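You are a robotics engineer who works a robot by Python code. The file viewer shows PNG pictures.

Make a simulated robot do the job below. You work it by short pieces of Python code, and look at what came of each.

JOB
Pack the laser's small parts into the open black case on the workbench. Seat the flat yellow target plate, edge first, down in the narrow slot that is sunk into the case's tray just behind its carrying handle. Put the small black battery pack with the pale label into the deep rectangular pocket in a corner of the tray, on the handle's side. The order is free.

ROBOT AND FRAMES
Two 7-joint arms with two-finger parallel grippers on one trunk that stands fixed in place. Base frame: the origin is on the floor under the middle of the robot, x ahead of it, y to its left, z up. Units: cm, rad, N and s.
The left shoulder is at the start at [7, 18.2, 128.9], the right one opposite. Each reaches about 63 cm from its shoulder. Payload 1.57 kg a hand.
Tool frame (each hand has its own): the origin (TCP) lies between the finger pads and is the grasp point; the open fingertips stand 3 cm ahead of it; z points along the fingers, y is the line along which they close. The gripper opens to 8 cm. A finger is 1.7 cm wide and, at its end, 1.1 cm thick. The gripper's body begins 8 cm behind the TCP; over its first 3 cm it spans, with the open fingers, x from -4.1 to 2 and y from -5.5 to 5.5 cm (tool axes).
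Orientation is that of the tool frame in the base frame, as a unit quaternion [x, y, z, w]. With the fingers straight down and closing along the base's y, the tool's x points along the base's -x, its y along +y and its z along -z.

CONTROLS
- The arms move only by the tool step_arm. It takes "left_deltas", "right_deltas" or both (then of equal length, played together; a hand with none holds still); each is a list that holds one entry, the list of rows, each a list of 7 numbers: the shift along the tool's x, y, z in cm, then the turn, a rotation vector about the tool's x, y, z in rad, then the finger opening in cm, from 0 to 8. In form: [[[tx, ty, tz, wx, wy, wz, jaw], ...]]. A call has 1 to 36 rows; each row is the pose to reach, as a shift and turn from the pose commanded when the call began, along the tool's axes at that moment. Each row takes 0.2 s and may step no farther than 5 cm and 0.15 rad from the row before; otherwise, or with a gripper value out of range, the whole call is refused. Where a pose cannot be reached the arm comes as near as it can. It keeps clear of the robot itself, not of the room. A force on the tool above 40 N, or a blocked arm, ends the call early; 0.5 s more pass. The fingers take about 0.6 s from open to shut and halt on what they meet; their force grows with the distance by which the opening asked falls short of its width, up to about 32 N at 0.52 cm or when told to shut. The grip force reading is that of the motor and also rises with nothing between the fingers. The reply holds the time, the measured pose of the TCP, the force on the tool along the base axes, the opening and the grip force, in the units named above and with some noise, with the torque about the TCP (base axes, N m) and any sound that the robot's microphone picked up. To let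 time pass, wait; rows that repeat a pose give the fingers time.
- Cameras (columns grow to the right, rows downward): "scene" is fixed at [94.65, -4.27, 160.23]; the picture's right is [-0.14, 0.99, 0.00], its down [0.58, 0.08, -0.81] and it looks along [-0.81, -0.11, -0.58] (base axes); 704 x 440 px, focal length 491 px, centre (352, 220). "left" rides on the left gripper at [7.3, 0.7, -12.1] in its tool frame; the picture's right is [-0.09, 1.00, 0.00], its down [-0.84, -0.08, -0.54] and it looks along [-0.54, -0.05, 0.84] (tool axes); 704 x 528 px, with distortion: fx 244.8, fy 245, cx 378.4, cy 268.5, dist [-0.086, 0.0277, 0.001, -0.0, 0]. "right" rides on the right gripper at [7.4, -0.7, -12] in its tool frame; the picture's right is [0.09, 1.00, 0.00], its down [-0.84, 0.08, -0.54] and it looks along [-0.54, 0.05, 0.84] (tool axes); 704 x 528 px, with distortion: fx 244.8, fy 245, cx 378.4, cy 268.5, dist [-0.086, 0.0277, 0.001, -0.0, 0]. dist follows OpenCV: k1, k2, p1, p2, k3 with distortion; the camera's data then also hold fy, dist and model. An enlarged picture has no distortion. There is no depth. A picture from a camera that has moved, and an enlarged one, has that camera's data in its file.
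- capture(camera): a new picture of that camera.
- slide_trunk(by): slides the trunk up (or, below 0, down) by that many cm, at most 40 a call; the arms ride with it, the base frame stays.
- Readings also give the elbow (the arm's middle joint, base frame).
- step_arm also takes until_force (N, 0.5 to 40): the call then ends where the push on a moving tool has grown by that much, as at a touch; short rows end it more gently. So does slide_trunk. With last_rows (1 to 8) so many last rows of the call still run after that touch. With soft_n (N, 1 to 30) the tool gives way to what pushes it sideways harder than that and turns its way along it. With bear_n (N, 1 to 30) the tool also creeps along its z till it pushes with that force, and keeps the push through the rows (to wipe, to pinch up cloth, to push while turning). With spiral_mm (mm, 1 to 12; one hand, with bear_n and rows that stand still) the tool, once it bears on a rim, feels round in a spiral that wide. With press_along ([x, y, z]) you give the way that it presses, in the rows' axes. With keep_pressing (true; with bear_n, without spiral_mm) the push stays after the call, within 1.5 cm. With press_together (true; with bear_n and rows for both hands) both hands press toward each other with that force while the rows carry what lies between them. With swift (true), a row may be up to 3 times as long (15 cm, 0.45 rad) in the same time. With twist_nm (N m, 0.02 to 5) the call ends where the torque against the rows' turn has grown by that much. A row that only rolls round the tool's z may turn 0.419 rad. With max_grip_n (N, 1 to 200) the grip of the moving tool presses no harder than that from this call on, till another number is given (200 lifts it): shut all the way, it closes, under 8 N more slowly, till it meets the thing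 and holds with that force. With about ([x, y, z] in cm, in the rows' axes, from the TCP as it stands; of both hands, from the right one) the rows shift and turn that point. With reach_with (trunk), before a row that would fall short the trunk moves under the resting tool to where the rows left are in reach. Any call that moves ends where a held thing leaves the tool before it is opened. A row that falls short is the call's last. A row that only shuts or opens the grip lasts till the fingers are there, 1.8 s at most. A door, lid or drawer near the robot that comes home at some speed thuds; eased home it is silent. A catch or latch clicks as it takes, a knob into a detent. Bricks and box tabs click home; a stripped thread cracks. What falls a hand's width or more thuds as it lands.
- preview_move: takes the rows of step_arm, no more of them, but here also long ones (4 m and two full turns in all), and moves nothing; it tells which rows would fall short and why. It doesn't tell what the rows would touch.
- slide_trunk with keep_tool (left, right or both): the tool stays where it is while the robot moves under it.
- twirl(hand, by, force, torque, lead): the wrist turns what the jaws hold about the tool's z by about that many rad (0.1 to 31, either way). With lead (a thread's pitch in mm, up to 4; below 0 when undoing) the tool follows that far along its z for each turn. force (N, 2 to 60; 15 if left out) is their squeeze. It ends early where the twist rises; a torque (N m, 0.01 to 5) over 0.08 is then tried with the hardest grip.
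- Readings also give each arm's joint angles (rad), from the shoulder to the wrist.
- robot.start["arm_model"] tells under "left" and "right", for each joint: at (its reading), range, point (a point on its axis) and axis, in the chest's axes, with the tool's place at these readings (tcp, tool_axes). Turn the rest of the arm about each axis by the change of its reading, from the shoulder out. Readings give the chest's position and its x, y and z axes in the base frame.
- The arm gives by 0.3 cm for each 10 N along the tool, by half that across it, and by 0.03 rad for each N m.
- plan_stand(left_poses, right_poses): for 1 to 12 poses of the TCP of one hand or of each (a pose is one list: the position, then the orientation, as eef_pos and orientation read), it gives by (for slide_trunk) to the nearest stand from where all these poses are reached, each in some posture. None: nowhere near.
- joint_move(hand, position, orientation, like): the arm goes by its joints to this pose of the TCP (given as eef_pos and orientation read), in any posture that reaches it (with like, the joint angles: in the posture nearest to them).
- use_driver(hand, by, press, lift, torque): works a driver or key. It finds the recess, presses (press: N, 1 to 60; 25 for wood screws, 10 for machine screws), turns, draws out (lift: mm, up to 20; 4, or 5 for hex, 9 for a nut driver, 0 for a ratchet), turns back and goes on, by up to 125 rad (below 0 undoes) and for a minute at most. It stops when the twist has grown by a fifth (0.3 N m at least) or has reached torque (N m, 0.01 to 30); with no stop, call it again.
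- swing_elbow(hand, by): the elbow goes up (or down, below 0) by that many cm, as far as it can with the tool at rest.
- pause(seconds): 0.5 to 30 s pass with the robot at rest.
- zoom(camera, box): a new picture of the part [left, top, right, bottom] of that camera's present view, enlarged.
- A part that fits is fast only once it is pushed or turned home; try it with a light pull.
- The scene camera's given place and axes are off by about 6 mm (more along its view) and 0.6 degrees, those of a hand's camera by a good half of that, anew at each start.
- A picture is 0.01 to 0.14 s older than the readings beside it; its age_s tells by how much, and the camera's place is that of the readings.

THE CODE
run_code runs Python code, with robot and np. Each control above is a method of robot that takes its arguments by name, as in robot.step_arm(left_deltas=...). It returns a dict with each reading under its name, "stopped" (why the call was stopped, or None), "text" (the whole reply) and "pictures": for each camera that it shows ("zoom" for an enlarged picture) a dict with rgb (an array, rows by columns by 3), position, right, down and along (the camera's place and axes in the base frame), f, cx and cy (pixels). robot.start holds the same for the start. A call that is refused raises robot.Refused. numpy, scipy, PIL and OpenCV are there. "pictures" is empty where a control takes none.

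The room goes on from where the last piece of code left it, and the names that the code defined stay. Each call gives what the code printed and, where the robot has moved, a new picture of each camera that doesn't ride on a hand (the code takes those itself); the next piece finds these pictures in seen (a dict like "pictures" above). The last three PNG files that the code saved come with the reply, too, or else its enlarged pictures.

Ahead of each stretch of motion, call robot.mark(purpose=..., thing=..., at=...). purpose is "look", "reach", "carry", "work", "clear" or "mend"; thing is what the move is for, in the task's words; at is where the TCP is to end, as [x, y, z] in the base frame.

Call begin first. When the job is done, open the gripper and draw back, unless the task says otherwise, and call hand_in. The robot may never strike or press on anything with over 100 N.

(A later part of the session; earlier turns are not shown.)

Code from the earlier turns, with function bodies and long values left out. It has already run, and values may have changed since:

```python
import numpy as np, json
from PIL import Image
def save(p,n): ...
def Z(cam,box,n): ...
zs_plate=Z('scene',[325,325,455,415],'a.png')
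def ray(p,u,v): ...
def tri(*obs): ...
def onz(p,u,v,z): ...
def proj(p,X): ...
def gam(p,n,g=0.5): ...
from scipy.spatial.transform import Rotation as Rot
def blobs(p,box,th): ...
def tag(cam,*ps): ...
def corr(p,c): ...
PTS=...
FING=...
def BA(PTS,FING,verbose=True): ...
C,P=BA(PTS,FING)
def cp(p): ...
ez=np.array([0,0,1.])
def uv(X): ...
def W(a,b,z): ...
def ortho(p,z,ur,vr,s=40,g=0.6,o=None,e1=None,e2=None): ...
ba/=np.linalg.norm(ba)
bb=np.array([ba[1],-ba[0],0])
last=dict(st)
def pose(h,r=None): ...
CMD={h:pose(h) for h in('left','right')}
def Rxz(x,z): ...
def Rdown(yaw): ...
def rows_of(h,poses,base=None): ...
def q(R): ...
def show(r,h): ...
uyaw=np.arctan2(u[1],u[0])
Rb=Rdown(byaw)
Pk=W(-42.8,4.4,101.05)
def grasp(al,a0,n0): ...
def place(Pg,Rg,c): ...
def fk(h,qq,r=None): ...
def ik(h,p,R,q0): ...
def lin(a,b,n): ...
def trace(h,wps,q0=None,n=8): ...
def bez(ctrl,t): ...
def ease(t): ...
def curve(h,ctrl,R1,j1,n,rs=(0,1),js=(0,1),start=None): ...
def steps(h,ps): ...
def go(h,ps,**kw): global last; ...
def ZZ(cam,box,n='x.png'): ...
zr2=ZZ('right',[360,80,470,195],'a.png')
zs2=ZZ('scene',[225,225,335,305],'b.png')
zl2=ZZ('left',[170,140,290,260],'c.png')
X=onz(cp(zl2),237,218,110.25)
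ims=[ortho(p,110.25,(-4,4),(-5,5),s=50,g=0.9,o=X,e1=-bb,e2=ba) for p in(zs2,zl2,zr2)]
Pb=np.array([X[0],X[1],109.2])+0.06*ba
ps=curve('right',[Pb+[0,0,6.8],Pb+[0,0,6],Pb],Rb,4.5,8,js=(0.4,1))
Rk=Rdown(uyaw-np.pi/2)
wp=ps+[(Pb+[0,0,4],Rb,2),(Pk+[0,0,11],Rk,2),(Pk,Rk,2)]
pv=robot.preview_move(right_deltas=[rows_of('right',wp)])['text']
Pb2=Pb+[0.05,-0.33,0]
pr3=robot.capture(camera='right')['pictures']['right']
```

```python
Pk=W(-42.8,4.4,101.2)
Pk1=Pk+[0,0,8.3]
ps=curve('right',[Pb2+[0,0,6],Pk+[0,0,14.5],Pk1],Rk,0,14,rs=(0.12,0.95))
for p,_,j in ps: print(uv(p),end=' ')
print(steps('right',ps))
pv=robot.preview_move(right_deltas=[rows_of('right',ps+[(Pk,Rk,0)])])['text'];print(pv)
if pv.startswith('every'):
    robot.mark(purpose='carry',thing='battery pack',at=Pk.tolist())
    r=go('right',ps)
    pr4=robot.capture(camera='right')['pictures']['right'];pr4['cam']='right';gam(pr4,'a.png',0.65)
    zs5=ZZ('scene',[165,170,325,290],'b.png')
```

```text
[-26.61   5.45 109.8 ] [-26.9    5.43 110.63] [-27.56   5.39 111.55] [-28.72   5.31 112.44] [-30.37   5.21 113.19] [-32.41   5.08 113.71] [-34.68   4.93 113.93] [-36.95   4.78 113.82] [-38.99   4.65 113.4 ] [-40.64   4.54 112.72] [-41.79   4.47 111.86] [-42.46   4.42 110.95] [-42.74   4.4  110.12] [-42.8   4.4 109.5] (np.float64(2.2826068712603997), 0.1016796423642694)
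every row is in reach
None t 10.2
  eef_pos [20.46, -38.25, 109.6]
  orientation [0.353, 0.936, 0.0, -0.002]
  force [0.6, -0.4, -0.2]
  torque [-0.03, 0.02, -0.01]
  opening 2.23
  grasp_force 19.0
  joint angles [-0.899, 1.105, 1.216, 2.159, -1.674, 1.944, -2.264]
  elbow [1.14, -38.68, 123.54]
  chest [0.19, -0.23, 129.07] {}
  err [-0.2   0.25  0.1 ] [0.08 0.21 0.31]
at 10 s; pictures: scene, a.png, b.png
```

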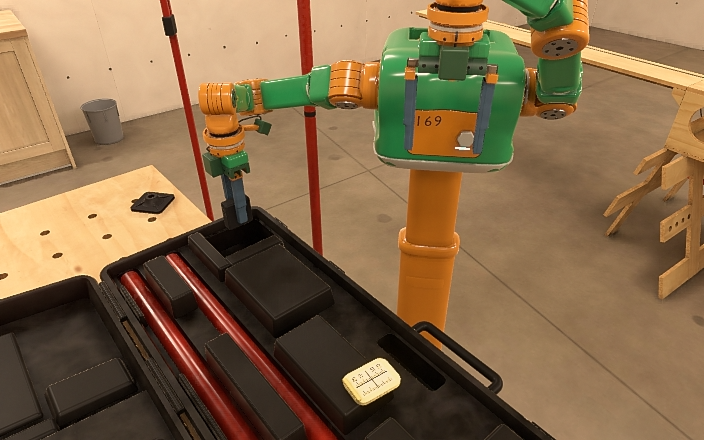

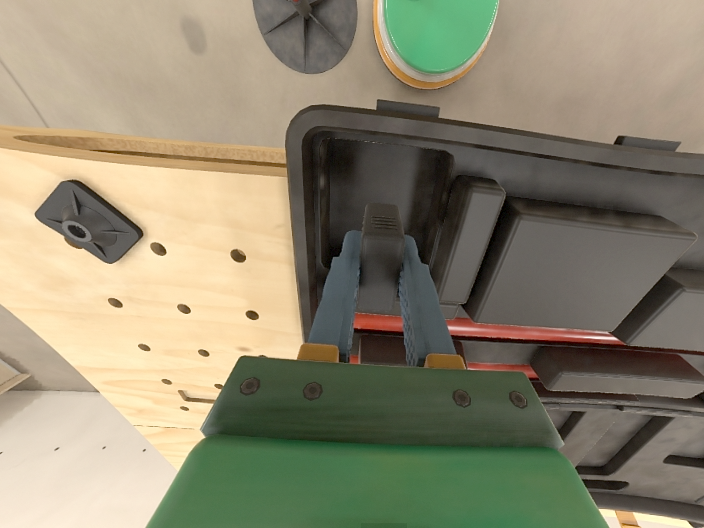

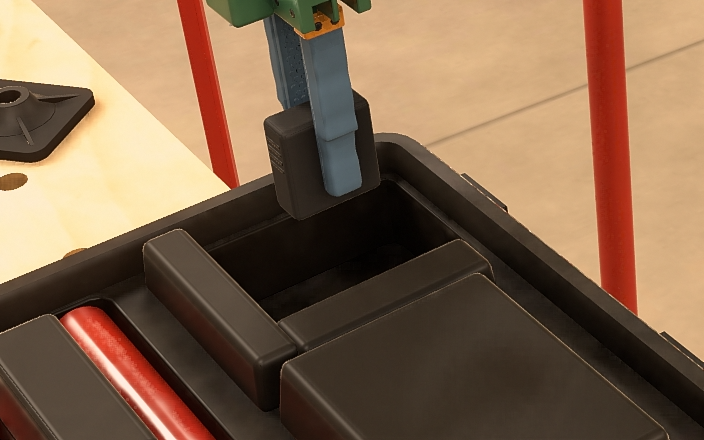

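```python
ps=curve('right',[Pk+[0,0,1.0]],Rk,0,5)
r=go('right',ps)
ps=[(Pk+[0,0,1.0-0.12*i],Rk,0) for i in range(1,17)]
r=go('right',ps,until_force=2.5)
pr5=robot.capture(camera='right')['pictures']['right'];pr5['cam']='right';gam(pr5,'a.png',0.65)
zs6=ZZ('scene',[180,195,310,285],'b.png')
```

```text
None t 12.3
  eef_pos [20.62, -38.28, 102.35]
  orientation [0.353, 0.936, -0.001, -0.001]
  force [-0.6, -0.9, -0.5]
  torque [0.03, -0.01, -0.02]
  opening 2.23
  grasp_force 18.5
  joint angles [-0.892, 1.026, 0.899, 2.112, -1.892, 1.686, -2.327]
  elbow [0.2, -37.75, 121.74]
  chest [0.18, -0.21, 129.06] {}
  err [-0.04  0.22  0.15] [-0.07  0.15  0.31]
stopped in row 16 (right hand): the force on the tool changed by as much as was asked; the commanded pose now lies on the row's line, as far along as the tool got t 16.0
  eef_pos [20.53, -38.24, 100.72]
  orientation [0.353, 0.936, -0.001, -0.001]
  force [-0.4, 0.1, -1.0]
  torque [-0.01, -0.02, 0.02]
  opening 2.23
  grasp_force 19.2
  joint angles [-0.892, 1.023, 0.833, 2.087, -1.929, 1.623, -2.334]
  elbow [0.12, -37.82, 121.57]
  chest [0.2, -0.23, 129.06] {}
  err [-0.13  0.26  0.44] [-0.07  0.15  0.31]
time_s: 16.0
left_eef_pos: [33.01, -1.69, 132.85]
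left_orientation: [-0.001, 1.0, 0.001, -0.001]
left_force: [-0.9, -0.1, 0.2]
left_torque: [0.0, 0.03, -0.01]
left_opening: 8.0
left_grasp_force: 0.0
left_joint angles: [2.36, -0.147, -1.627, 0.733, -0.878, 2.009, -2.121]
left_elbow: [22.16, 12.86, 144.31]
right_eef_pos: [20.53, -38.24, 100.72]
right_orientation: [0.353, 0.936, -0.001, -0.001]
right_force: [-0.4, 0.1, -1.0]
right_torque: [-0.01, -0.02, 0.02]
right_opening: 2.23
right_grasp_force: 19.2
right_joint angles: [-0.892, 1.023, 0.833, 2.087, -1.929, 1.623, -2.334]
right_elbow: [0.12, -37.82, 121.57]
right joints allow a turn about the tool's z of: [5.411, -0.698]
trunk travel left (down, up): [-92.8, 1.2]
chest position: [0.2, -0.23, 129.06]
chest axes: [[1.0, 0.0, -0.0017], [0.0, 1.0, 0.0024], [0.0017, -0.0024, 1.0]]
stopped in row 16 (right hand): the force on the tool changed by as much as was asked; the commanded pose now lies on the row's line, as far along as the tool got
at 16 s; pictures: scene, a.png, b.png
```

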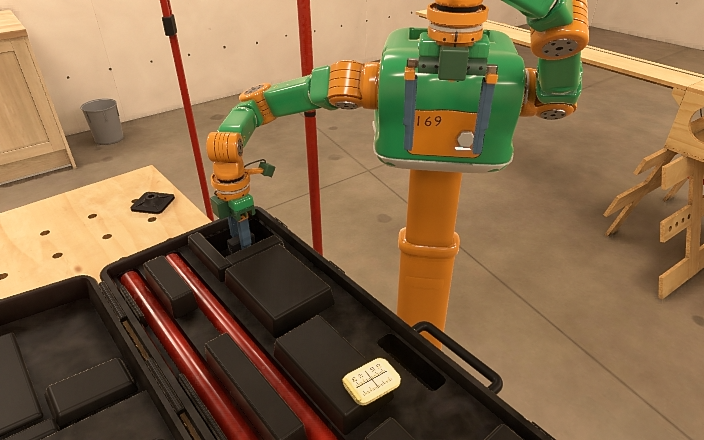

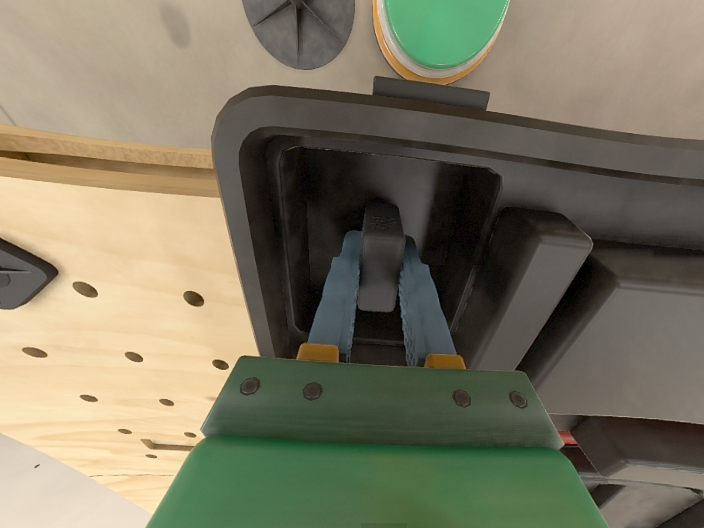

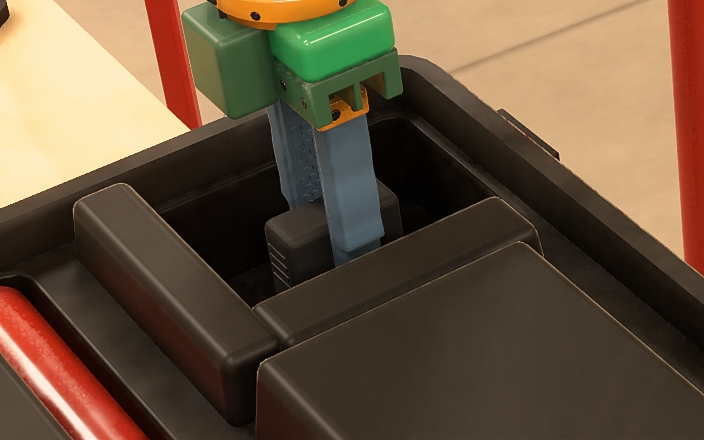

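```python
p0=Pk.copy();p0[2]=100.57;CMD['right']=(p0,Rk)
Pup=p0+[0,0,14]
ps=[(p0,Rk,3.2),(p0,Rk,4.4)]+curve('right',[Pup],Rk,4.6,7,start=(p0,Rk,4.4))
pv=robot.preview_move(right_deltas=[rows_of('right',ps)])['text'];print(pv)
if not pv.startswith('every'):
    Pup=p0+[0,0,11]
    ps=[(p0,Rk,3.2),(p0,Rk,4.4)]+curve('right',[Pup],Rk,4.6,6,start=(p0,Rk,4.4))
    pv=robot.preview_move(right_deltas=[rows_of('right',ps)])['text'];print(pv)
if pv.startswith('every'):
    robot.mark(purpose='clear',thing='battery pack',at=Pup.tolist())
    r=go('right',ps)
    pr6=robot.capture(camera='right')['pictures']['right'];pr6['cam']='right';gam(pr6,'a.png',0.65)
    zs7=ZZ('scene',[180,195,310,285],'b.png')
    zs8=ZZ('scene',[325,325,455,415],'c.png')
    print('plate picture change',np.abs(zs8['rgb'].astype(float)-zs_plate['rgb']).mean())
```

```text
every row is in reach
None t 18.6
  eef_pos [20.37, -38.35, 114.73]
  orientation [0.355, 0.935, 0.001, 0.0]
  force [-0.6, 1.3, -0.6]
  torque [-0.01, -0.02, -0.03]
  opening 4.59
  grasp_force 0.1
  joint angles [-1.075, 1.216, 1.546, 2.101, -1.491, 2.033, -2.218]
  elbow [2.28, -39.68, 126.79]
  chest [0.25, -0.23, 129.18] {}
  err [-0.29  0.15  0.16] [ 0.11 -0.04  0.06]
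plate picture change 3.9331762224517908
at 19 s; pictures: scene, a.png, b.png, c.png
```

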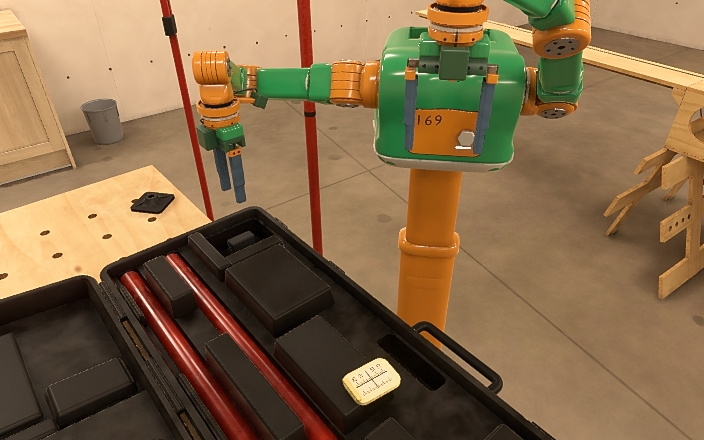

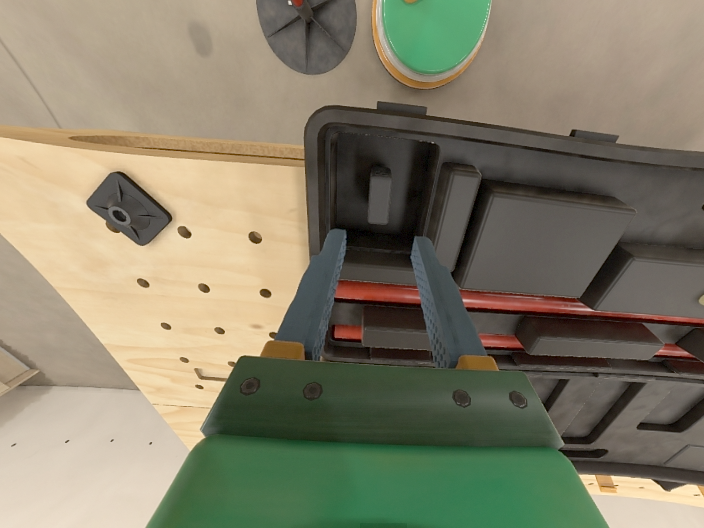

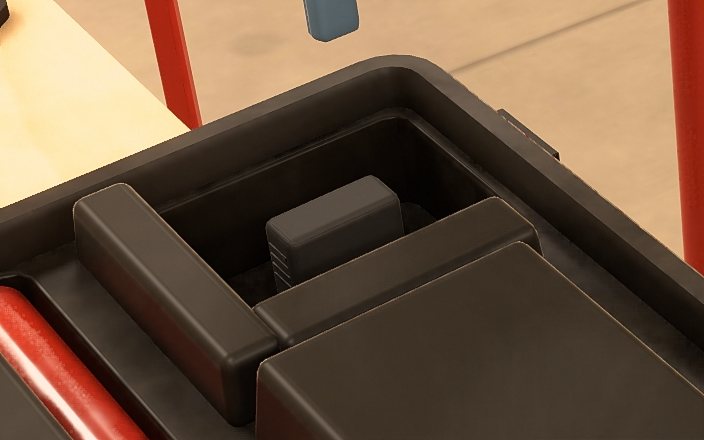

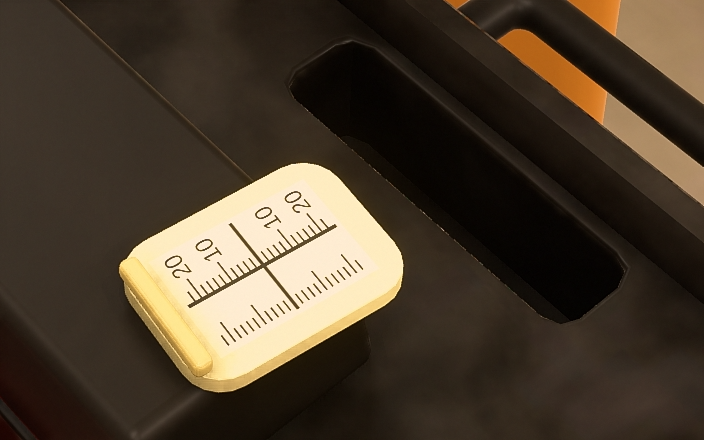

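```python
al=np.radians(68)
Pg,Rg=grasp(al,-1.2,-0.23)
Ppre=Pg-2.0*Rg[:,2]+[0,0,2.5]
print(Pg,Ppre)
ps=curve('left',[Ppre+[-5,2,13],Ppre],Rg,7.0,24,rs=(0,0.95))
print(steps('left',ps))
print(robot.preview_move(left_deltas=[rows_of('left',ps)])['text'])
qq=np.array(last['left_joint angles'])
for p,R,j in ps:
    qq,e=ik('left',p,R,qq);f=fk('left',qq)[2];print(p,qq,round(e,2),f[3],f[5])
```

```text
[ 50.86  -5.86 106.58] [ 49.66  -4.45 109.83]
(np.float64(1.5783896231712884), 0.1413408640006492)
every row is in reach
[ 33.4   -1.62 132.48] [ 2.34 -0.14 -1.63  0.73 -0.88  1.99 -2.1 ] 0.0 [ 22.51  12.82 143.81] [ 33.66  -1.09 153.47]
[ 33.95  -1.66 131.99] [ 2.31 -0.12 -1.64  0.74 -0.87  1.95 -2.06] 0.0 [ 22.96  13.35 143.51] [ 34.5   -0.4  152.95]
[ 34.62  -1.72 131.39] [ 2.28 -0.09 -1.64  0.76 -0.86  1.91 -2.  ] 0.0 [ 23.49  14.05 143.13] [ 35.47   0.47 152.26]
[ 35.39  -1.79 130.67] [ 2.25 -0.04 -1.65  0.79 -0.85  1.86 -1.94] 0.0 [ 24.06  14.93 142.66] [ 36.51   1.51 151.38]
[ 36.24  -1.87 129.86] [ 2.21  0.   -1.66  0.83 -0.83  1.79 -1.87] 0.0 [ 24.66  15.99 142.09] [ 37.56   2.68 150.32]
[ 37.16  -1.96 128.95] [ 2.17  0.06 -1.66  0.88 -0.82  1.72 -1.8 ] 0.0 [ 25.22  17.2  141.44] [ 38.57   3.96 149.05]
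[ 38.11  -2.06 127.96] [ 2.13  0.12 -1.67  0.95 -0.81  1.63 -1.72] 0.0 [ 25.73  18.54 140.68] [ 39.47   5.31 147.57]
[ 39.1   -2.18 126.89] [ 2.09  0.18 -1.68  1.01 -0.8   1.53 -1.63] 0.0 [ 26.15  19.95 139.82] [ 40.23   6.68 145.9 ]
[ 40.09  -2.3  125.76] [ 2.05  0.25 -1.69  1.09 -0.8   1.41 -1.55] 0.0 [ 26.46  21.39 138.88] [ 40.81   8.01 144.04]
[ 41.08  -2.44 124.57] [ 2.    0.31 -1.7   1.17 -0.8   1.29 -1.46] 0.0 [ 26.65  22.79 137.88] [ 41.18   9.26 142.01]
[ 42.05  -2.58 123.34] [ 1.96  0.38 -1.72  1.24 -0.8   1.16 -1.38] 0.0 [ 26.73  24.11 136.85] [ 41.35  10.38 139.85]
[ 42.99  -2.74 122.08] [ 1.91  0.43 -1.74  1.32 -0.81  1.02 -1.29] 0.0 [ 26.71  25.28 135.81] [ 41.31  11.32 137.6 ]
[ 43.89  -2.9  120.81] [ 1.87  0.48 -1.77  1.39 -0.83  0.88 -1.2 ] 0.0 [ 26.64  26.26 134.82] [ 41.1   12.05 135.29]
[ 44.73  -3.07 119.52] [ 1.83  0.52 -1.81  1.45 -0.84  0.73 -1.11] 0.0 [ 26.55  27.02 133.92] [ 40.73  12.55 132.99]
[ 45.53  -3.23 118.25] [ 1.8   0.54 -1.85  1.51 -0.86  0.57 -1.02] 0.0 [ 26.49  27.51 133.16] [ 40.25  12.82 130.72]
[ 46.26  -3.41 117.  ] [ 1.78  0.55 -1.91  1.56 -0.88  0.42 -0.92] 0.0 [ 26.5   27.71 132.61] [ 39.7   12.87 128.54]
[ 46.93  -3.57 115.79] [ 1.78  0.54 -2.    1.59 -0.88  0.25 -0.83] 0.0 [ 26.61  27.57 132.36] [ 39.12  12.73 126.48]
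[ 47.53  -3.74 114.64] [ 1.79  0.51 -2.09  1.61 -0.85  0.09 -0.75] 0.0 [ 26.85  27.06 132.36] [ 38.55  12.44 124.57]
[ 48.06  -3.89 113.56] [ 1.79  0.47 -2.18  1.62 -0.79 -0.06 -0.72] 0.0 [ 27.17  26.34 132.28] [ 38.01  12.04 122.85]
[ 48.51  -4.04 112.57] [ 1.77  0.43 -2.23  1.62 -0.73 -0.18 -0.7 ] 0.0 [ 27.49  25.64 131.93] [ 37.54  11.57 121.33]
[ 48.9   -4.17 111.68] [ 1.74  0.4  -2.26  1.62 -0.67 -0.27 -0.69] 0.0 [ 27.77  25.04 131.37] [ 37.16  11.1  120.03]
[ 49.22  -4.29 110.92] [ 1.71  0.38 -2.27  1.61 -0.63 -0.33 -0.69] 0.0 [ 27.98  24.56 130.76] [ 36.88  10.68 118.96]
[ 49.47  -4.38 110.29] [ 1.69  0.36 -2.26  1.59 -0.62 -0.37 -0.68] 0.0 [ 28.11  24.23 130.17] [ 36.77  10.38 118.16]
[ 49.66  -4.45 109.83] [ 1.66  0.36 -2.25  1.56 -0.64 -0.36 -0.68] 0.0 [ 28.16  24.12 129.66] [ 36.95  10.31 117.7 ]
at 19 s; pictures: scene
```

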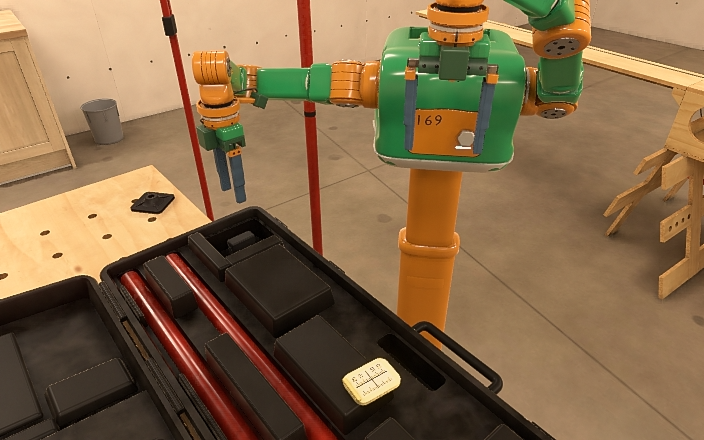

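```python
robot.mark(purpose='reach',thing='yellow target plate',at=Pg.tolist())
r=go('left',ps)
pl1=robot.capture(camera='left')['pictures']['left'];pl1['cam']='left';save(pl1,'a.png')
zl3=ZZ('left',[280,230,480,380],'b.png')
zs9=ZZ('scene',[310,270,520,420],'c.png')
```

```text
None t 24.5
  eef_pos [49.37, -4.29, 109.86]
  orientation [0.753, -0.347, 0.509, 0.233]
  force [0.4, -0.2, 1.4]
  torque [0.01, 0.05, -0.01]
  opening 7.02
  grasp_force 0.0
  joint angles [1.703, 0.349, -2.309, 1.599, -0.674, -0.396, -0.611]
  elbow [28.02, 24.25, 130.04]
  chest [0.29, -0.31, 129.05] {}
  err [-0.29  0.16  0.03] [ 0.05 -0.14 -0.1 ]
at 24 s; pictures: scene, a.png, b.png, c.png
```

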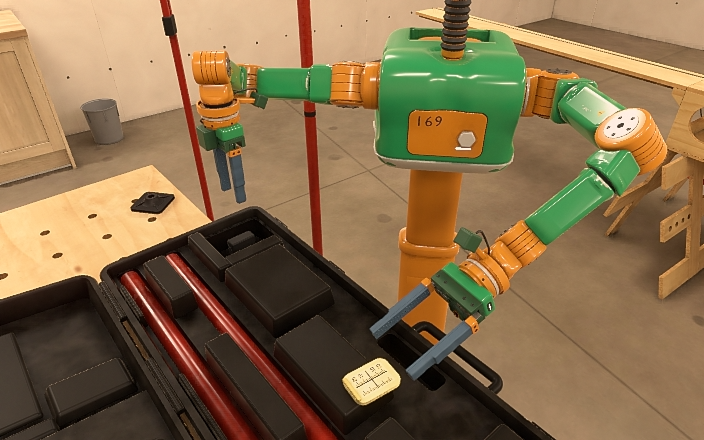

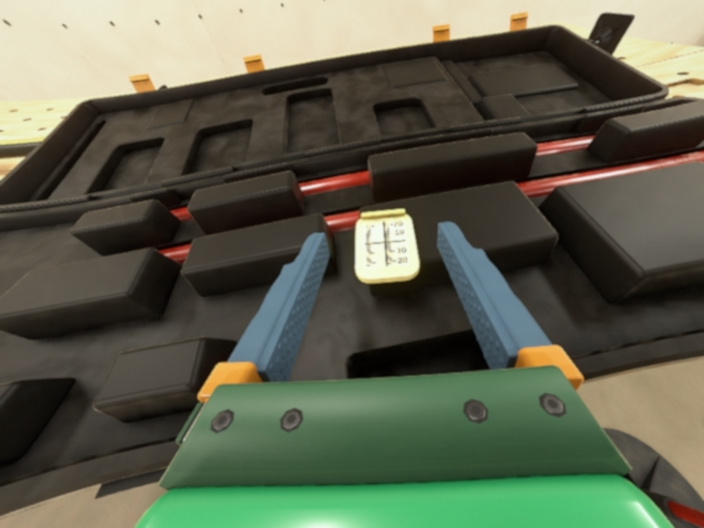

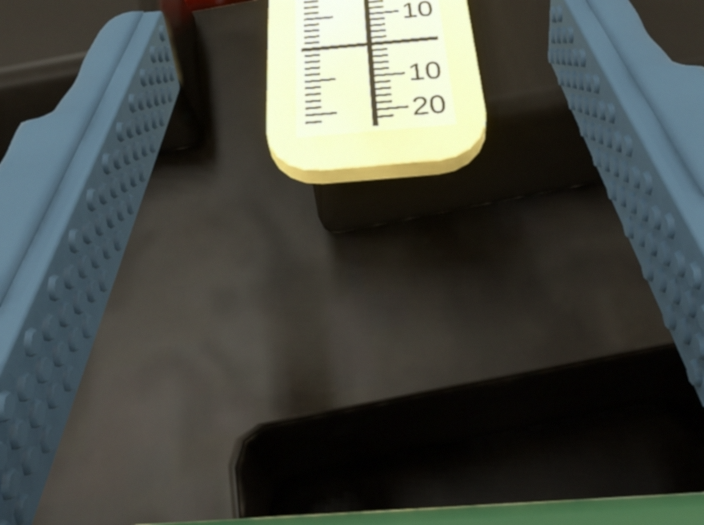

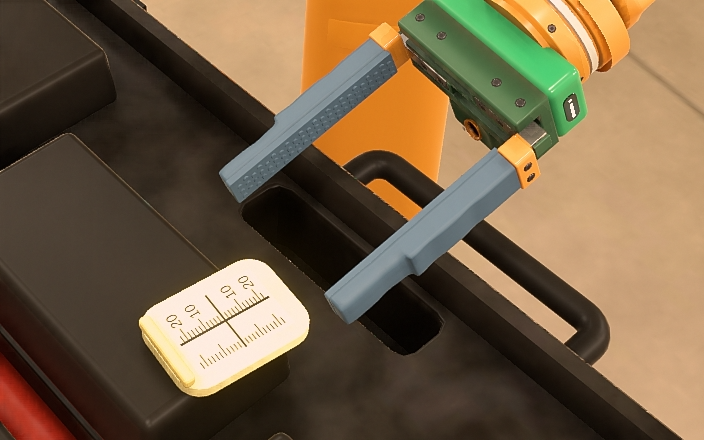

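```python
zl4=ZZ('left',[320,195,460,300],'a.png')
zs10=ZZ('scene',[360,310,440,385],'b.png')
for k in('cross','far','rib','ctop','cbot'): print(k,proj(cp(zl4),P[k]),proj(cp(zl3),P[k]))
tl,Rl=pose('left')
pts=[[x,y,3] for y in(-3.61,3.61) for x in(-.82,.82)]
print(np.c_[pts,proj(cp(zs10),[tl+Rl@np.array(q_) for q_ in pts]),proj(cp(zl4),[tl+Rl@np.array(q_) for q_ in pts])])
```

```text
cross [[322.54 229.25]] [[366.44  37.24]]
far [[331.7  345.02]] [[372.79 117.5 ]]
rib [[316.75 131.17]] [[362.43 -30.75]]
ctop [[418.64 223.09]] [[433.06  32.98]]
cbot [[229.81 238.88]] [[302.15  43.92]]
[[ -0.82  -3.61   3.   404.92 371.99  67.84 301.31]
 [  0.82  -3.61   3.   386.54 339.83  43.66 191.8 ]
 [ -0.82   3.61   3.   218.23 159.6  598.25 258.32]
 [  0.82   3.61   3.   198.05 126.22 604.21 143.9 ]]
at 24 s; pictures: a.png, b.png
```

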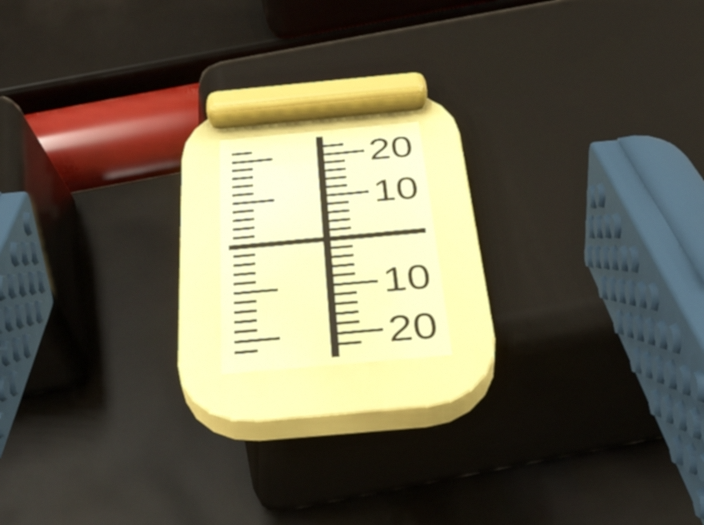

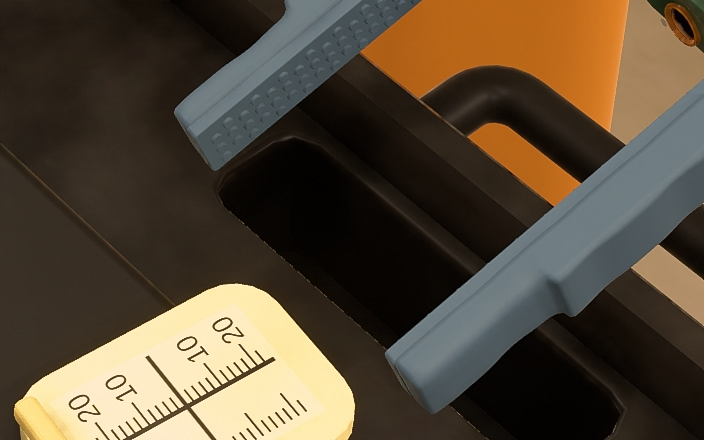

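```python
PT2={k:list(vv) for k,vv in PTS.items()}
PT2['cross']+=[(zl4,326.5,238.5)];PT2['far']+=[(zl4,335.5,355.5)];PT2['rib']+=[(zl4,319.5,137.5)];PT2['ctop']+=[(zl4,425,230.5)];PT2['cbot']+=[(zl4,229.5,247.5)]
print([ (k,tri(*[(cp(p),a_,b_) for p,a_,b_ in PT2[k][-2:]])) for k in('cross',)])
C2,P2=BA(PT2,FING)
def cp2(p): return corr(p,C2[p['cam']])
# fingertip corners in the tool frame from the two cameras
for nm,o in {'+y low':[(zs10,216,170),(zl4,585,258)],'+y up':[(zs10,194,137),(zl4,589,143)],'-y up':[(zs10,386,350),(zl4,26,193)]}.items():
    Xf,e=tri(*[(cp2(p),a_,b_) for p,a_,b_ in o]);print(nm,Rl.T@(Xf-tl),e)
```

```text
[('cross', (array([ 53.16,  -8.62, 105.12]), array([0.01, 0.01])))]
cost 15.180472232154269 finger [0.81 4.1  3.03]
scene [ 0.43 -0.38  0.11] [-0.65 -0.41 -0.24]
left [ 0.15  0.2  -0.01] [-0.42 -0.12  0.79]
right [ 0.16  0.23 -0.12] [-0.17 -0.3  -0.35]
cross [ 53.15  -8.6  105.2 ]
far [ 51.55  -6.76 105.17]
rib [ 54.74 -10.45 105.17]
ctop [ 51.88  -9.66 105.2 ]
cbot [ 54.4   -7.54 105.16]
s1 [ 42.91  -8.85 100.77]
s2 [ 40.79  -6.99 100.79]
s3 [ 50.69  -0.18 100.89]
s4 [ 48.5    1.79 100.78]
b1 [ 36.62 -28.99 110.1 ]
b2 [ 36.29 -27.05 110.11]
b3 [ 41.15 -26.18 110.18]
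b4 [ 41.47 -28.22 110.11]
b5 [ 36.31 -26.99 104.87]
b6 [ 41.04 -26.17 104.82]
blk [ 43.69 -24.72 104.47]
h1 [ 16.45 -71.74  95.11]
h2 [ 24.1  -78.5   95.15]
h3 [  8.83 -64.96  95.1 ]
h4 [ 15.81 -56.91  95.33]
h5 [ 23.41 -63.68  95.32]
h6 [ 31.04 -70.61  95.21]
h7 [ 38.58 -77.15  95.39]
[]
+y low [-0.85  3.44  3.15] [0. 0.]
+y up [0.79 3.45 3.19] [0.01 0.01]
-y up [ 0.82 -3.81  3.1 ] [0.03 0.03]
at 24 s; pictures: none, as the robot has not moved
```

```python
C,P=C2,P2
Pc=P['cross'].copy();Pc[2]=104.86
pa=(P['rib']-P['far']);pa[2]=0;pa/=np.linalg.norm(pa)
pb2=P['cbot']-P['ctop'];pb2[2]=0;pb2/=np.linalg.norm(pb2)
print(np.degrees(np.arctan2(pa[1],pa[0])),np.degrees(np.arctan2(pb2[1],pb2[0]))-90)
pb=np.array([-pa[1],pa[0],0])
al=np.radians(72)
Pg,Rg=grasp(al,-1.1,-0.33)
Pg=Pg+0.18*Rg[:,1]-0.12*Rg[:,2]
errL=np.array([-0.29,0.16,0.03])
Pgc=Pg-errL
print(Pg,Pgc)
ps=curve('left',[Pgc+[0,0,2.2],Pgc+[0,0,0.55]],Rg,6.4,5)
pv=robot.preview_move(left_deltas=[rows_of('left',ps+[(Pgc,Rg,6.4)])])['text'];print(pv)
if pv.startswith('every'):
    robot.mark(purpose='reach',thing='yellow target plate',at=Pg.tolist())
    r=go('left',ps)
    zl5=ZZ('left',[300,180,480,315],'a.png')
    zs11=ZZ('scene',[325,325,455,415],'b.png')
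    print(pose('left')[0]-Pg)
```

```text
-49.22502129663263 -49.94299632599967
[ 50.53  -5.83 106.3 ] [ 50.82  -5.99 106.27]
every row is in reach
None t 25.8
  eef_pos [50.69, -5.79, 106.84]
  orientation [0.736, -0.339, 0.532, 0.245]
  force [-0.1, -0.6, -0.4]
  torque [0.0, -0.01, 0.02]
  opening 6.34
  grasp_force 0.0
  joint angles [1.464, 0.3, -2.175, 1.381, -0.904, -0.393, -0.539]
  elbow [28.07, 22.96, 125.42]
  chest [0.31, -0.3, 129.05] {}
  err [-0.13  0.2   0.02] [ 0.22  0.18 -0.23]
[0.16 0.04 0.54]
at 26 s; pictures: scene, a.png, b.png
```

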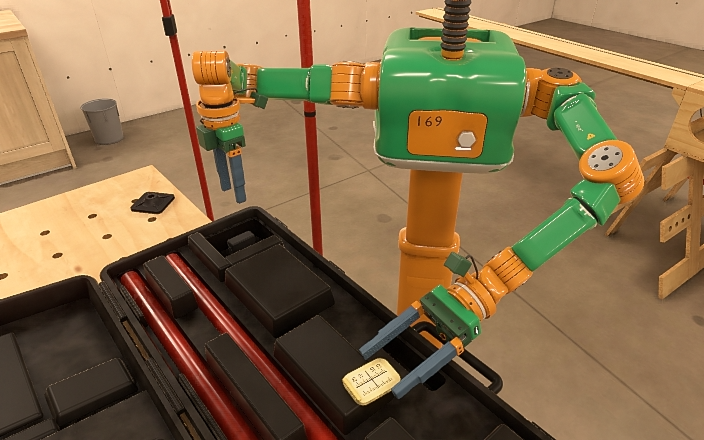

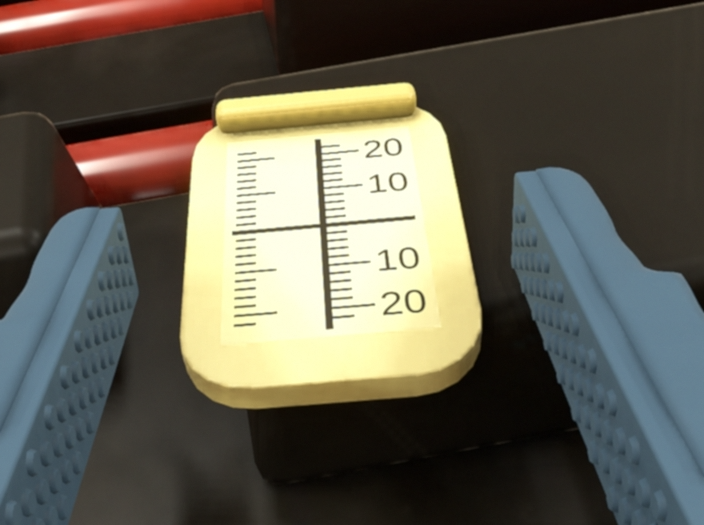

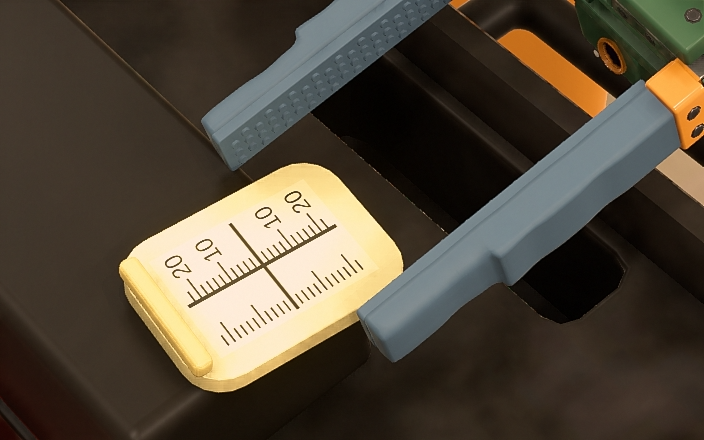

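```python
p0=CMD['left'][0].copy()
ps=[(p0+[0,0,-0.07*i],Rg,6.4) for i in range(1,14)]
r=go('left',ps,until_force=2.0)
print(pose('left')[0]-Pg)
zl6=ZZ('left',[300,180,480,315],'a.png')
zs12=ZZ('scene',[325,325,455,415],'b.png')
```

```text
stopped in row 9 (left hand): the force on the tool changed by as much as was asked; the commanded pose now lies on the row's line, as far along as the tool got t 28.1
  eef_pos [50.68, -5.95, 106.34]
  orientation [0.735, -0.337, 0.534, 0.245]
  force [-0.7, -0.2, 1.3]
  torque [-0.09, 0.01, 0.0]
  opening 6.34
  grasp_force 0.1
  joint angles [1.438, 0.297, -2.157, 1.353, -0.937, -0.382, -0.52]
  elbow [28.03, 22.74, 125.15]
  chest [0.27, -0.31, 129.05] {}
  err [-0.14  0.04  0.43] [-0.01  0.01 -0.05]
time_s: 28.1
left_eef_pos: [50.68, -5.95, 106.34]
left_orientation: [0.735, -0.337, 0.534, 0.245]
left_force: [-0.7, -0.2, 1.3]
left_torque: [-0.09, 0.01, 0.0]
left_opening: 6.34
left_grasp_force: 0.1
left_joint angles: [1.438, 0.297, -2.157, 1.353, -0.937, -0.382, -0.52]
left_elbow: [28.03, 22.74, 125.15]
right_eef_pos: [20.39, -38.36, 114.7]
right_orientation: [0.355, 0.935, 0.001, -0.001]
right_force: [0.2, 0.5, -0.4]
right_torque: [0.04, 0.03, 0.01]
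right_opening: 4.59
right_grasp_force: 0.1
right_joint angles: [-1.115, 1.218, 1.58, 2.096, -1.482, 2.025, -2.222]
right_elbow: [1.92, -39.47, 126.55]
left joints allow a turn about the tool's z of: [2.793, -6.283]
trunk travel left (down, up): [-92.8, 1.2]
chest position: [0.27, -0.31, 129.05]
chest axes: [[1.0, 0.0, -0.0018], [0.0, 1.0, 0.0016], [0.0018, -0.0016, 1.0]]
stopped in row 9 (left hand): the force on the tool changed by as much as was asked; the commanded pose now lies on the row's line, as far along as the tool got
[ 0.15 -0.12  0.04]
at 28 s; pictures: scene, a.png, b.png
```

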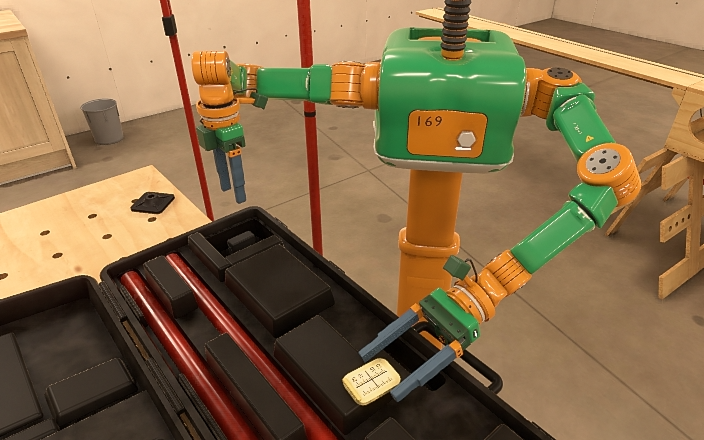

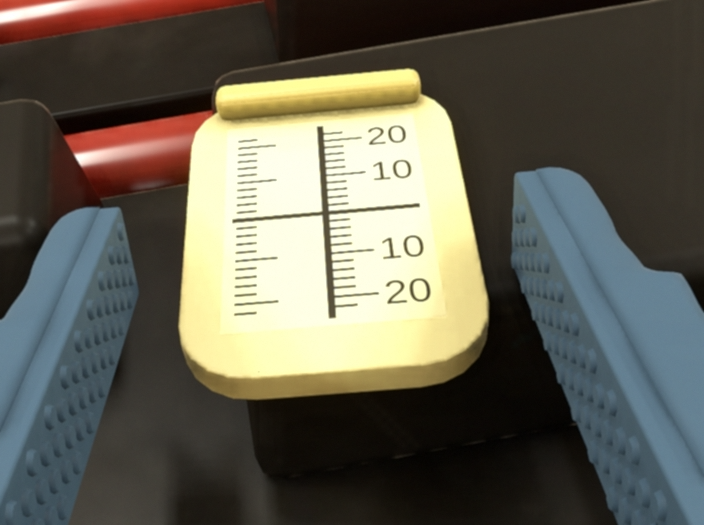

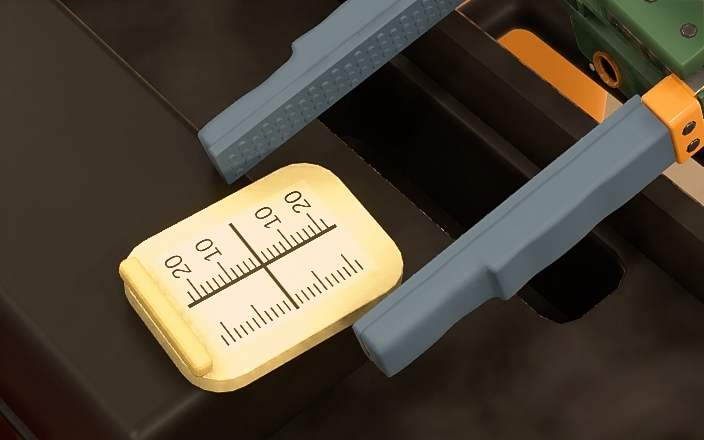

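```python
p0=np.array([CMD['left'][0][0],CMD['left'][0][1],106.32]);CMD['left']=(p0,Rg)
p1=p0+[0,0,0.05]+0.05*Rg[:,1]
r=go('left',[(p1,Rg,5.7),(p1,Rg,0)],max_grip_n=22)
zl7=ZZ('left',[300,180,480,315],'a.png')
zs13=ZZ('scene',[325,325,455,415],'b.png')
TG=pose('left')
```

```text
None t 29.1
  eef_pos [50.71, -5.95, 106.56]
  orientation [0.736, -0.338, 0.534, 0.243]
  force [0.8, -1.2, 0.2]
  torque [0.03, 0.0, -0.02]
  opening 4.92
  grasp_force 19.9
  joint angles [1.45, 0.295, -2.168, 1.363, -0.915, -0.389, -0.536]
  elbow [28.1, 22.6, 125.3]
  chest [0.31, -0.32, 129.05] {}
  err [-0.07  0.08  0.19] [ 0.25 -0.04  0.03]
at 29 s; pictures: scene, a.png, b.png
```

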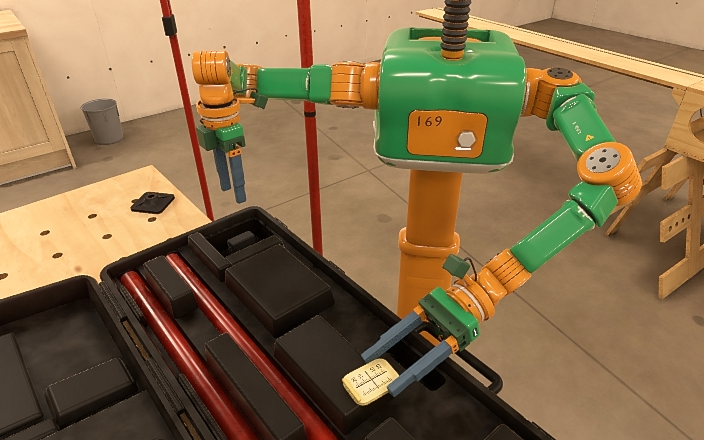

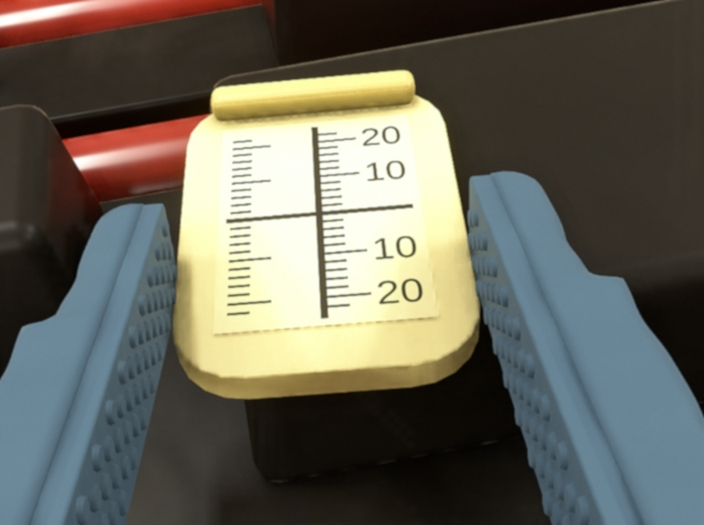

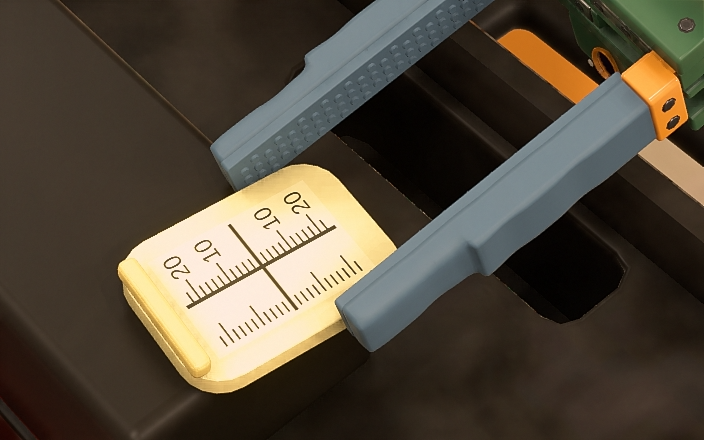

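```python
u=(P['s3']-P['s1'])+(P['s4']-P['s2']);u[2]=0;u/=np.linalg.norm(u);v=np.array([u[1],-u[0],0])
S0=(P['s1']+P['s2']+P['s3']+P['s4'])/4;print(S0,np.degrees(np.arctan2(u[1],u[0])))
Fp=np.stack([pa,np.cross(ez,pa),ez],1); Fs=np.stack([-ez,np.cross(-v,-ez),-v],1)
Ps,Rs=place(TG[0],TG[1],W(0,0.7,99.8));print(Ps,uv(Ps))
robot.mark(purpose='carry',thing='yellow target plate',at=Ps.tolist())
r=go('left',curve('left',[p1+[0,0,3.5]],Rg,0,4))
zl8=ZZ('left',[300,180,480,315],'a.png')
zs14=ZZ('scene',[325,305,455,395],'b.png')
```

```text
[ 45.72  -3.56 100.81] 48.384155306545836
[ 45.05  -2.81 103.4 ] [  0.12  -1.   103.4 ]
None t 30.3
  eef_pos [50.89, -6.01, 110.06]
  orientation [0.737, -0.336, 0.534, 0.245]
  force [-0.3, 0.5, 0.0]
  torque [0.01, -0.01, 0.05]
  opening 4.92
  grasp_force 19.2
  joint angles [1.59, 0.316, -2.203, 1.477, -0.757, -0.387, -0.599]
  elbow [28.15, 23.12, 128.35]
  chest [0.3, -0.32, 129.05] {}
  err [0.11 0.02 0.19] [-0.02  0.16  0.11]
at 30 s; pictures: scene, a.png, b.png
```

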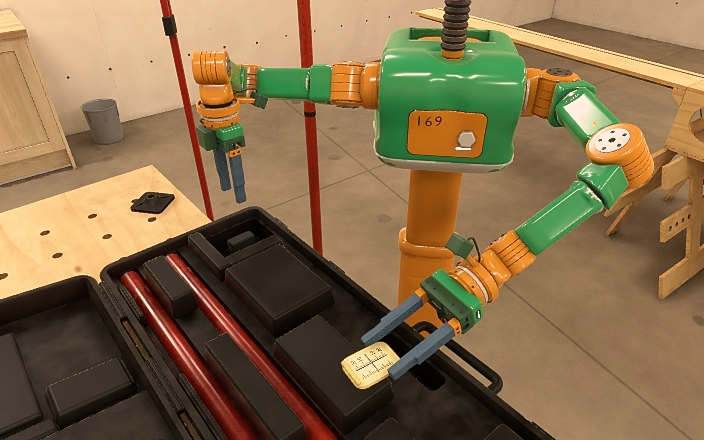

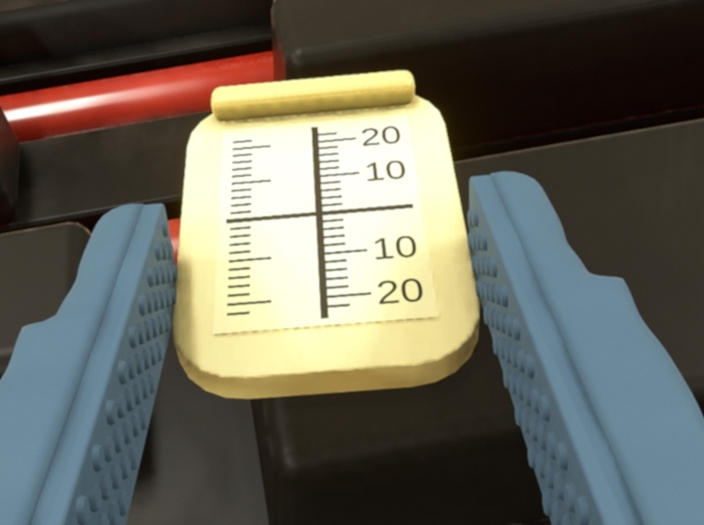

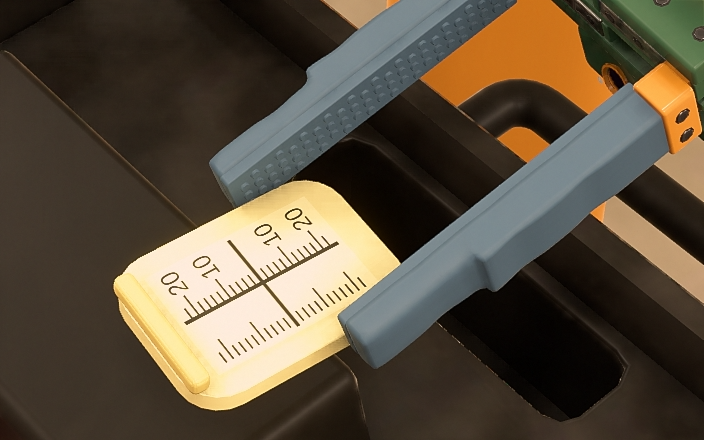

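```python
# plate in tool frame
Rpl=TG[1].T@Fp; tpl=TG[1].T@(Pc-TG[0])
plc=np.array([[a_,b_,n_] for a_ in(-3.5,3.55) for b_ in(-2.5,2.5) for n_ in(-.33,.68)])
plt=tpl+plc@Rpl.T
body=np.array([[x,y,z] for x in(-4.1,2) for y in(-5.5,5.5) for z in(-8,-13)]+[[x,y,z] for x in(5,10) for y in(-2,3.5) for z in(-10,-15)])
Ps1=Ps+[0,0,7.0]
p0=CMD['left'][0]
ps=curve('left',[p0+[-1,0.5,4],Ps1+[0,0,4],Ps1],Rs,0,29,rs=(0,0.96))
print(steps('left',ps),np.degrees(Rot.from_matrix(Rg.T@Rs).as_rotvec()))
print(robot.preview_move(left_deltas=[rows_of('left',ps+[(Ps,Rs,0),(Ps-[0,0,0.7],Rs,0)])])['text'])
qq=np.array(last['left_joint angles'])
for p,R,j in ps:
    qq,e=ik('left',p,R,qq);A=p+plt@R.T;B=p+body@R.T
    print(uv(p),qq,round(e,2),'plate low',uv(A[A[:,2].argmin()]),'body low',B[:,2].min().round(1))
```

```text
(np.float64(0.43260704348463885), 0.1450080043476688) [-79.03  -7.99 155.65]
every row is in reach
[  1.5    5.37 110.04] [ 1.57  0.32 -2.18  1.45 -0.83 -0.34 -0.59] 0.0 plate low [ -0.81   5.09 107.94] body low 108.5
[  1.48   5.3  110.25] [ 1.56  0.34 -2.14  1.43 -0.93 -0.29 -0.57] 0.0 plate low [ -2.18  11.82 108.03] body low 108.5
[  1.46   5.2  110.51] [ 1.53  0.37 -2.07  1.42 -1.07 -0.21 -0.55] 0.0 plate low [ -2.41  11.54 108.1 ] body low 108.5
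[  1.43   5.08 110.78] [ 1.42  0.43 -1.87  1.39 -1.22 -0.04 -0.61] 0.0 plate low [ -2.67  11.18 108.17] body low 108.6
[  1.39   4.91 111.08] [ 1.3   0.45 -1.64  1.37 -1.2   0.14 -0.86] 0.0 plate low [ -2.92  10.75 108.2 ] body low 108.8
[  1.34   4.72 111.38] [ 1.25  0.45 -1.52  1.33 -1.17  0.28 -1.05] 0.0 plate low [ -3.17  10.24 108.21] body low 109.0
[  1.29   4.48 111.68] [ 1.24  0.44 -1.45  1.3  -1.14  0.39 -1.22] 0.0 plate low [ -3.38   9.65 108.17] body low 109.2
[  1.23   4.21 111.98] [ 1.24  0.43 -1.4   1.25 -1.11  0.5  -1.36] 0.0 plate low [ -3.55   8.99 108.08] body low 109.6
[  1.16   3.9  112.25] [ 1.26  0.41 -1.37  1.2  -1.1   0.61 -1.49] 0.0 plate low [ -3.66   8.27 107.94] body low 110.0
[  1.09   3.56 112.5 ] [ 1.29  0.39 -1.36  1.16 -1.09  0.71 -1.62] 0.0 plate low [ -3.7    7.51 107.76] body low 110.5
[  1.01   3.2  112.72] [ 1.32  0.37 -1.35  1.1  -1.09  0.81 -1.73] 0.0 plate low [ -3.66   6.71 107.54] body low 111.1
[  0.92   2.81 112.89] [ 1.35  0.34 -1.35  1.06 -1.1   0.9  -1.85] 0.0 plate low [ -3.53   5.91 107.28] body low 111.8
[  0.84   2.41 113.02] [ 1.39  0.31 -1.35  1.01 -1.11  0.98 -1.95] 0.0 plate low [ -3.32   5.11 106.99] body low 112.5
[  0.75   2.01 113.11] [ 1.42  0.28 -1.36  0.97 -1.13  1.05 -2.06] 0.0 plate low [ -3.02   4.34 106.69] body low 113.3
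[  0.66   1.61 113.15] [ 1.46  0.26 -1.38  0.94 -1.15  1.11 -2.15] 0.0 plate low [ -2.65   3.62 106.38] body low 114.2
[  0.58   1.21 113.13] [ 1.49  0.23 -1.4   0.93 -1.18  1.16 -2.24] 0.0 plate low [ -2.22   2.97 106.06] body low 115.0
[  0.5    0.84 113.07] [ 1.52  0.21 -1.42  0.92 -1.21  1.2  -2.33] 0.0 plate low [ -1.75   2.39 105.76] body low 115.8
[  0.43   0.49 112.96] [ 1.55  0.19 -1.44  0.93 -1.25  1.23 -2.4 ] 0.0 plate low [ -1.24   1.9  105.47] body low 116.5
[  0.36   0.18 112.8 ] [ 1.57  0.18 -1.47  0.95 -1.28  1.25 -2.47] 0.0 plate low [ -0.72   1.51 105.19] body low 116.7
[  0.3   -0.1  112.61] [ 1.59  0.16 -1.49  0.98 -1.32  1.26 -2.52] 0.0 plate low [ -0.21   1.2  104.93] body low 117.0
[  0.25  -0.34 112.38] [ 1.61  0.16 -1.52  1.01 -1.36  1.27 -2.57] 0.0 plate low [  0.29   0.99 104.69] body low 117.2
[  0.21  -0.54 112.12] [ 1.62  0.15 -1.54  1.05 -1.4   1.27 -2.62] 0.0 plate low [  0.76   0.86 104.46] body low 117.4
[  0.18  -0.69 111.85] [ 1.64  0.14 -1.56  1.09 -1.43  1.27 -2.65] 0.0 plate low [  1.18   0.8  104.26] body low 117.5
[  0.16  -0.81 111.57] [ 1.65  0.14 -1.59  1.12 -1.47  1.26 -2.68] 0.0 plate low [  1.56   0.79 104.06] body low 117.6
[  0.14  -0.9  111.29] [ 1.66  0.13 -1.61  1.16 -1.5   1.26 -2.71] 0.0 plate low [  1.88   0.83 103.88] body low 117.4
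[  0.13  -0.95 111.02] [ 1.66  0.13 -1.63  1.18 -1.53  1.25 -2.73] 0.0 plate low [  2.15   0.9  103.72] body low 117.2
[  0.12  -0.98 110.78] [ 1.67  0.12 -1.64  1.21 -1.56  1.25 -2.75] 0.0 plate low [  2.37   0.97 103.57] body low 117.1
[  0.12  -1.   110.57] [ 1.67  0.12 -1.65  1.22 -1.57  1.24 -2.76] 0.0 plate low [  2.5    1.03 103.42] body low 117.0
[  0.12  -1.   110.4 ] [ 1.66  0.12 -1.66  1.22 -1.58  1.24 -2.75] 0.0 plate low [  2.5    1.03 103.25] body low 116.8
at 30 s; pictures: scene
```

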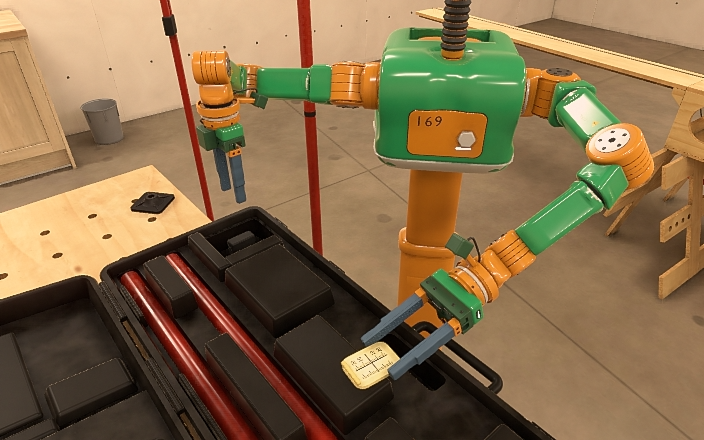

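```python
robot.mark(purpose='carry',thing='yellow target plate',at=Ps.tolist())
r=go('left',ps)
pl2=robot.capture(camera='left')['pictures']['left'];pl2['cam']='left';gam(pl2,'a.png',0.7)
zl9=ZZ('left',[300,180,480,315],'b.png')
zs15=ZZ('scene',[345,285,485,400],'c.png')
```

```text
None t 36.3
  eef_pos [44.87, -2.84, 110.7]
  orientation [0.351, 0.923, -0.054, 0.146]
  force [0.0, -0.4, -0.1]
  torque [0.04, -0.01, -0.01]
  opening 4.92
  grasp_force 19.5
  joint angles [1.627, 0.131, -1.576, 1.244, -1.642, 1.299, -2.74]
  elbow [28.87, 18.87, 130.22]
  chest [0.38, -0.2, 128.97] {}
  err [-0.18 -0.03  0.3 ] [0.3  0.06 0.19]
at 36 s; pictures: scene, a.png, b.png, c.png
```

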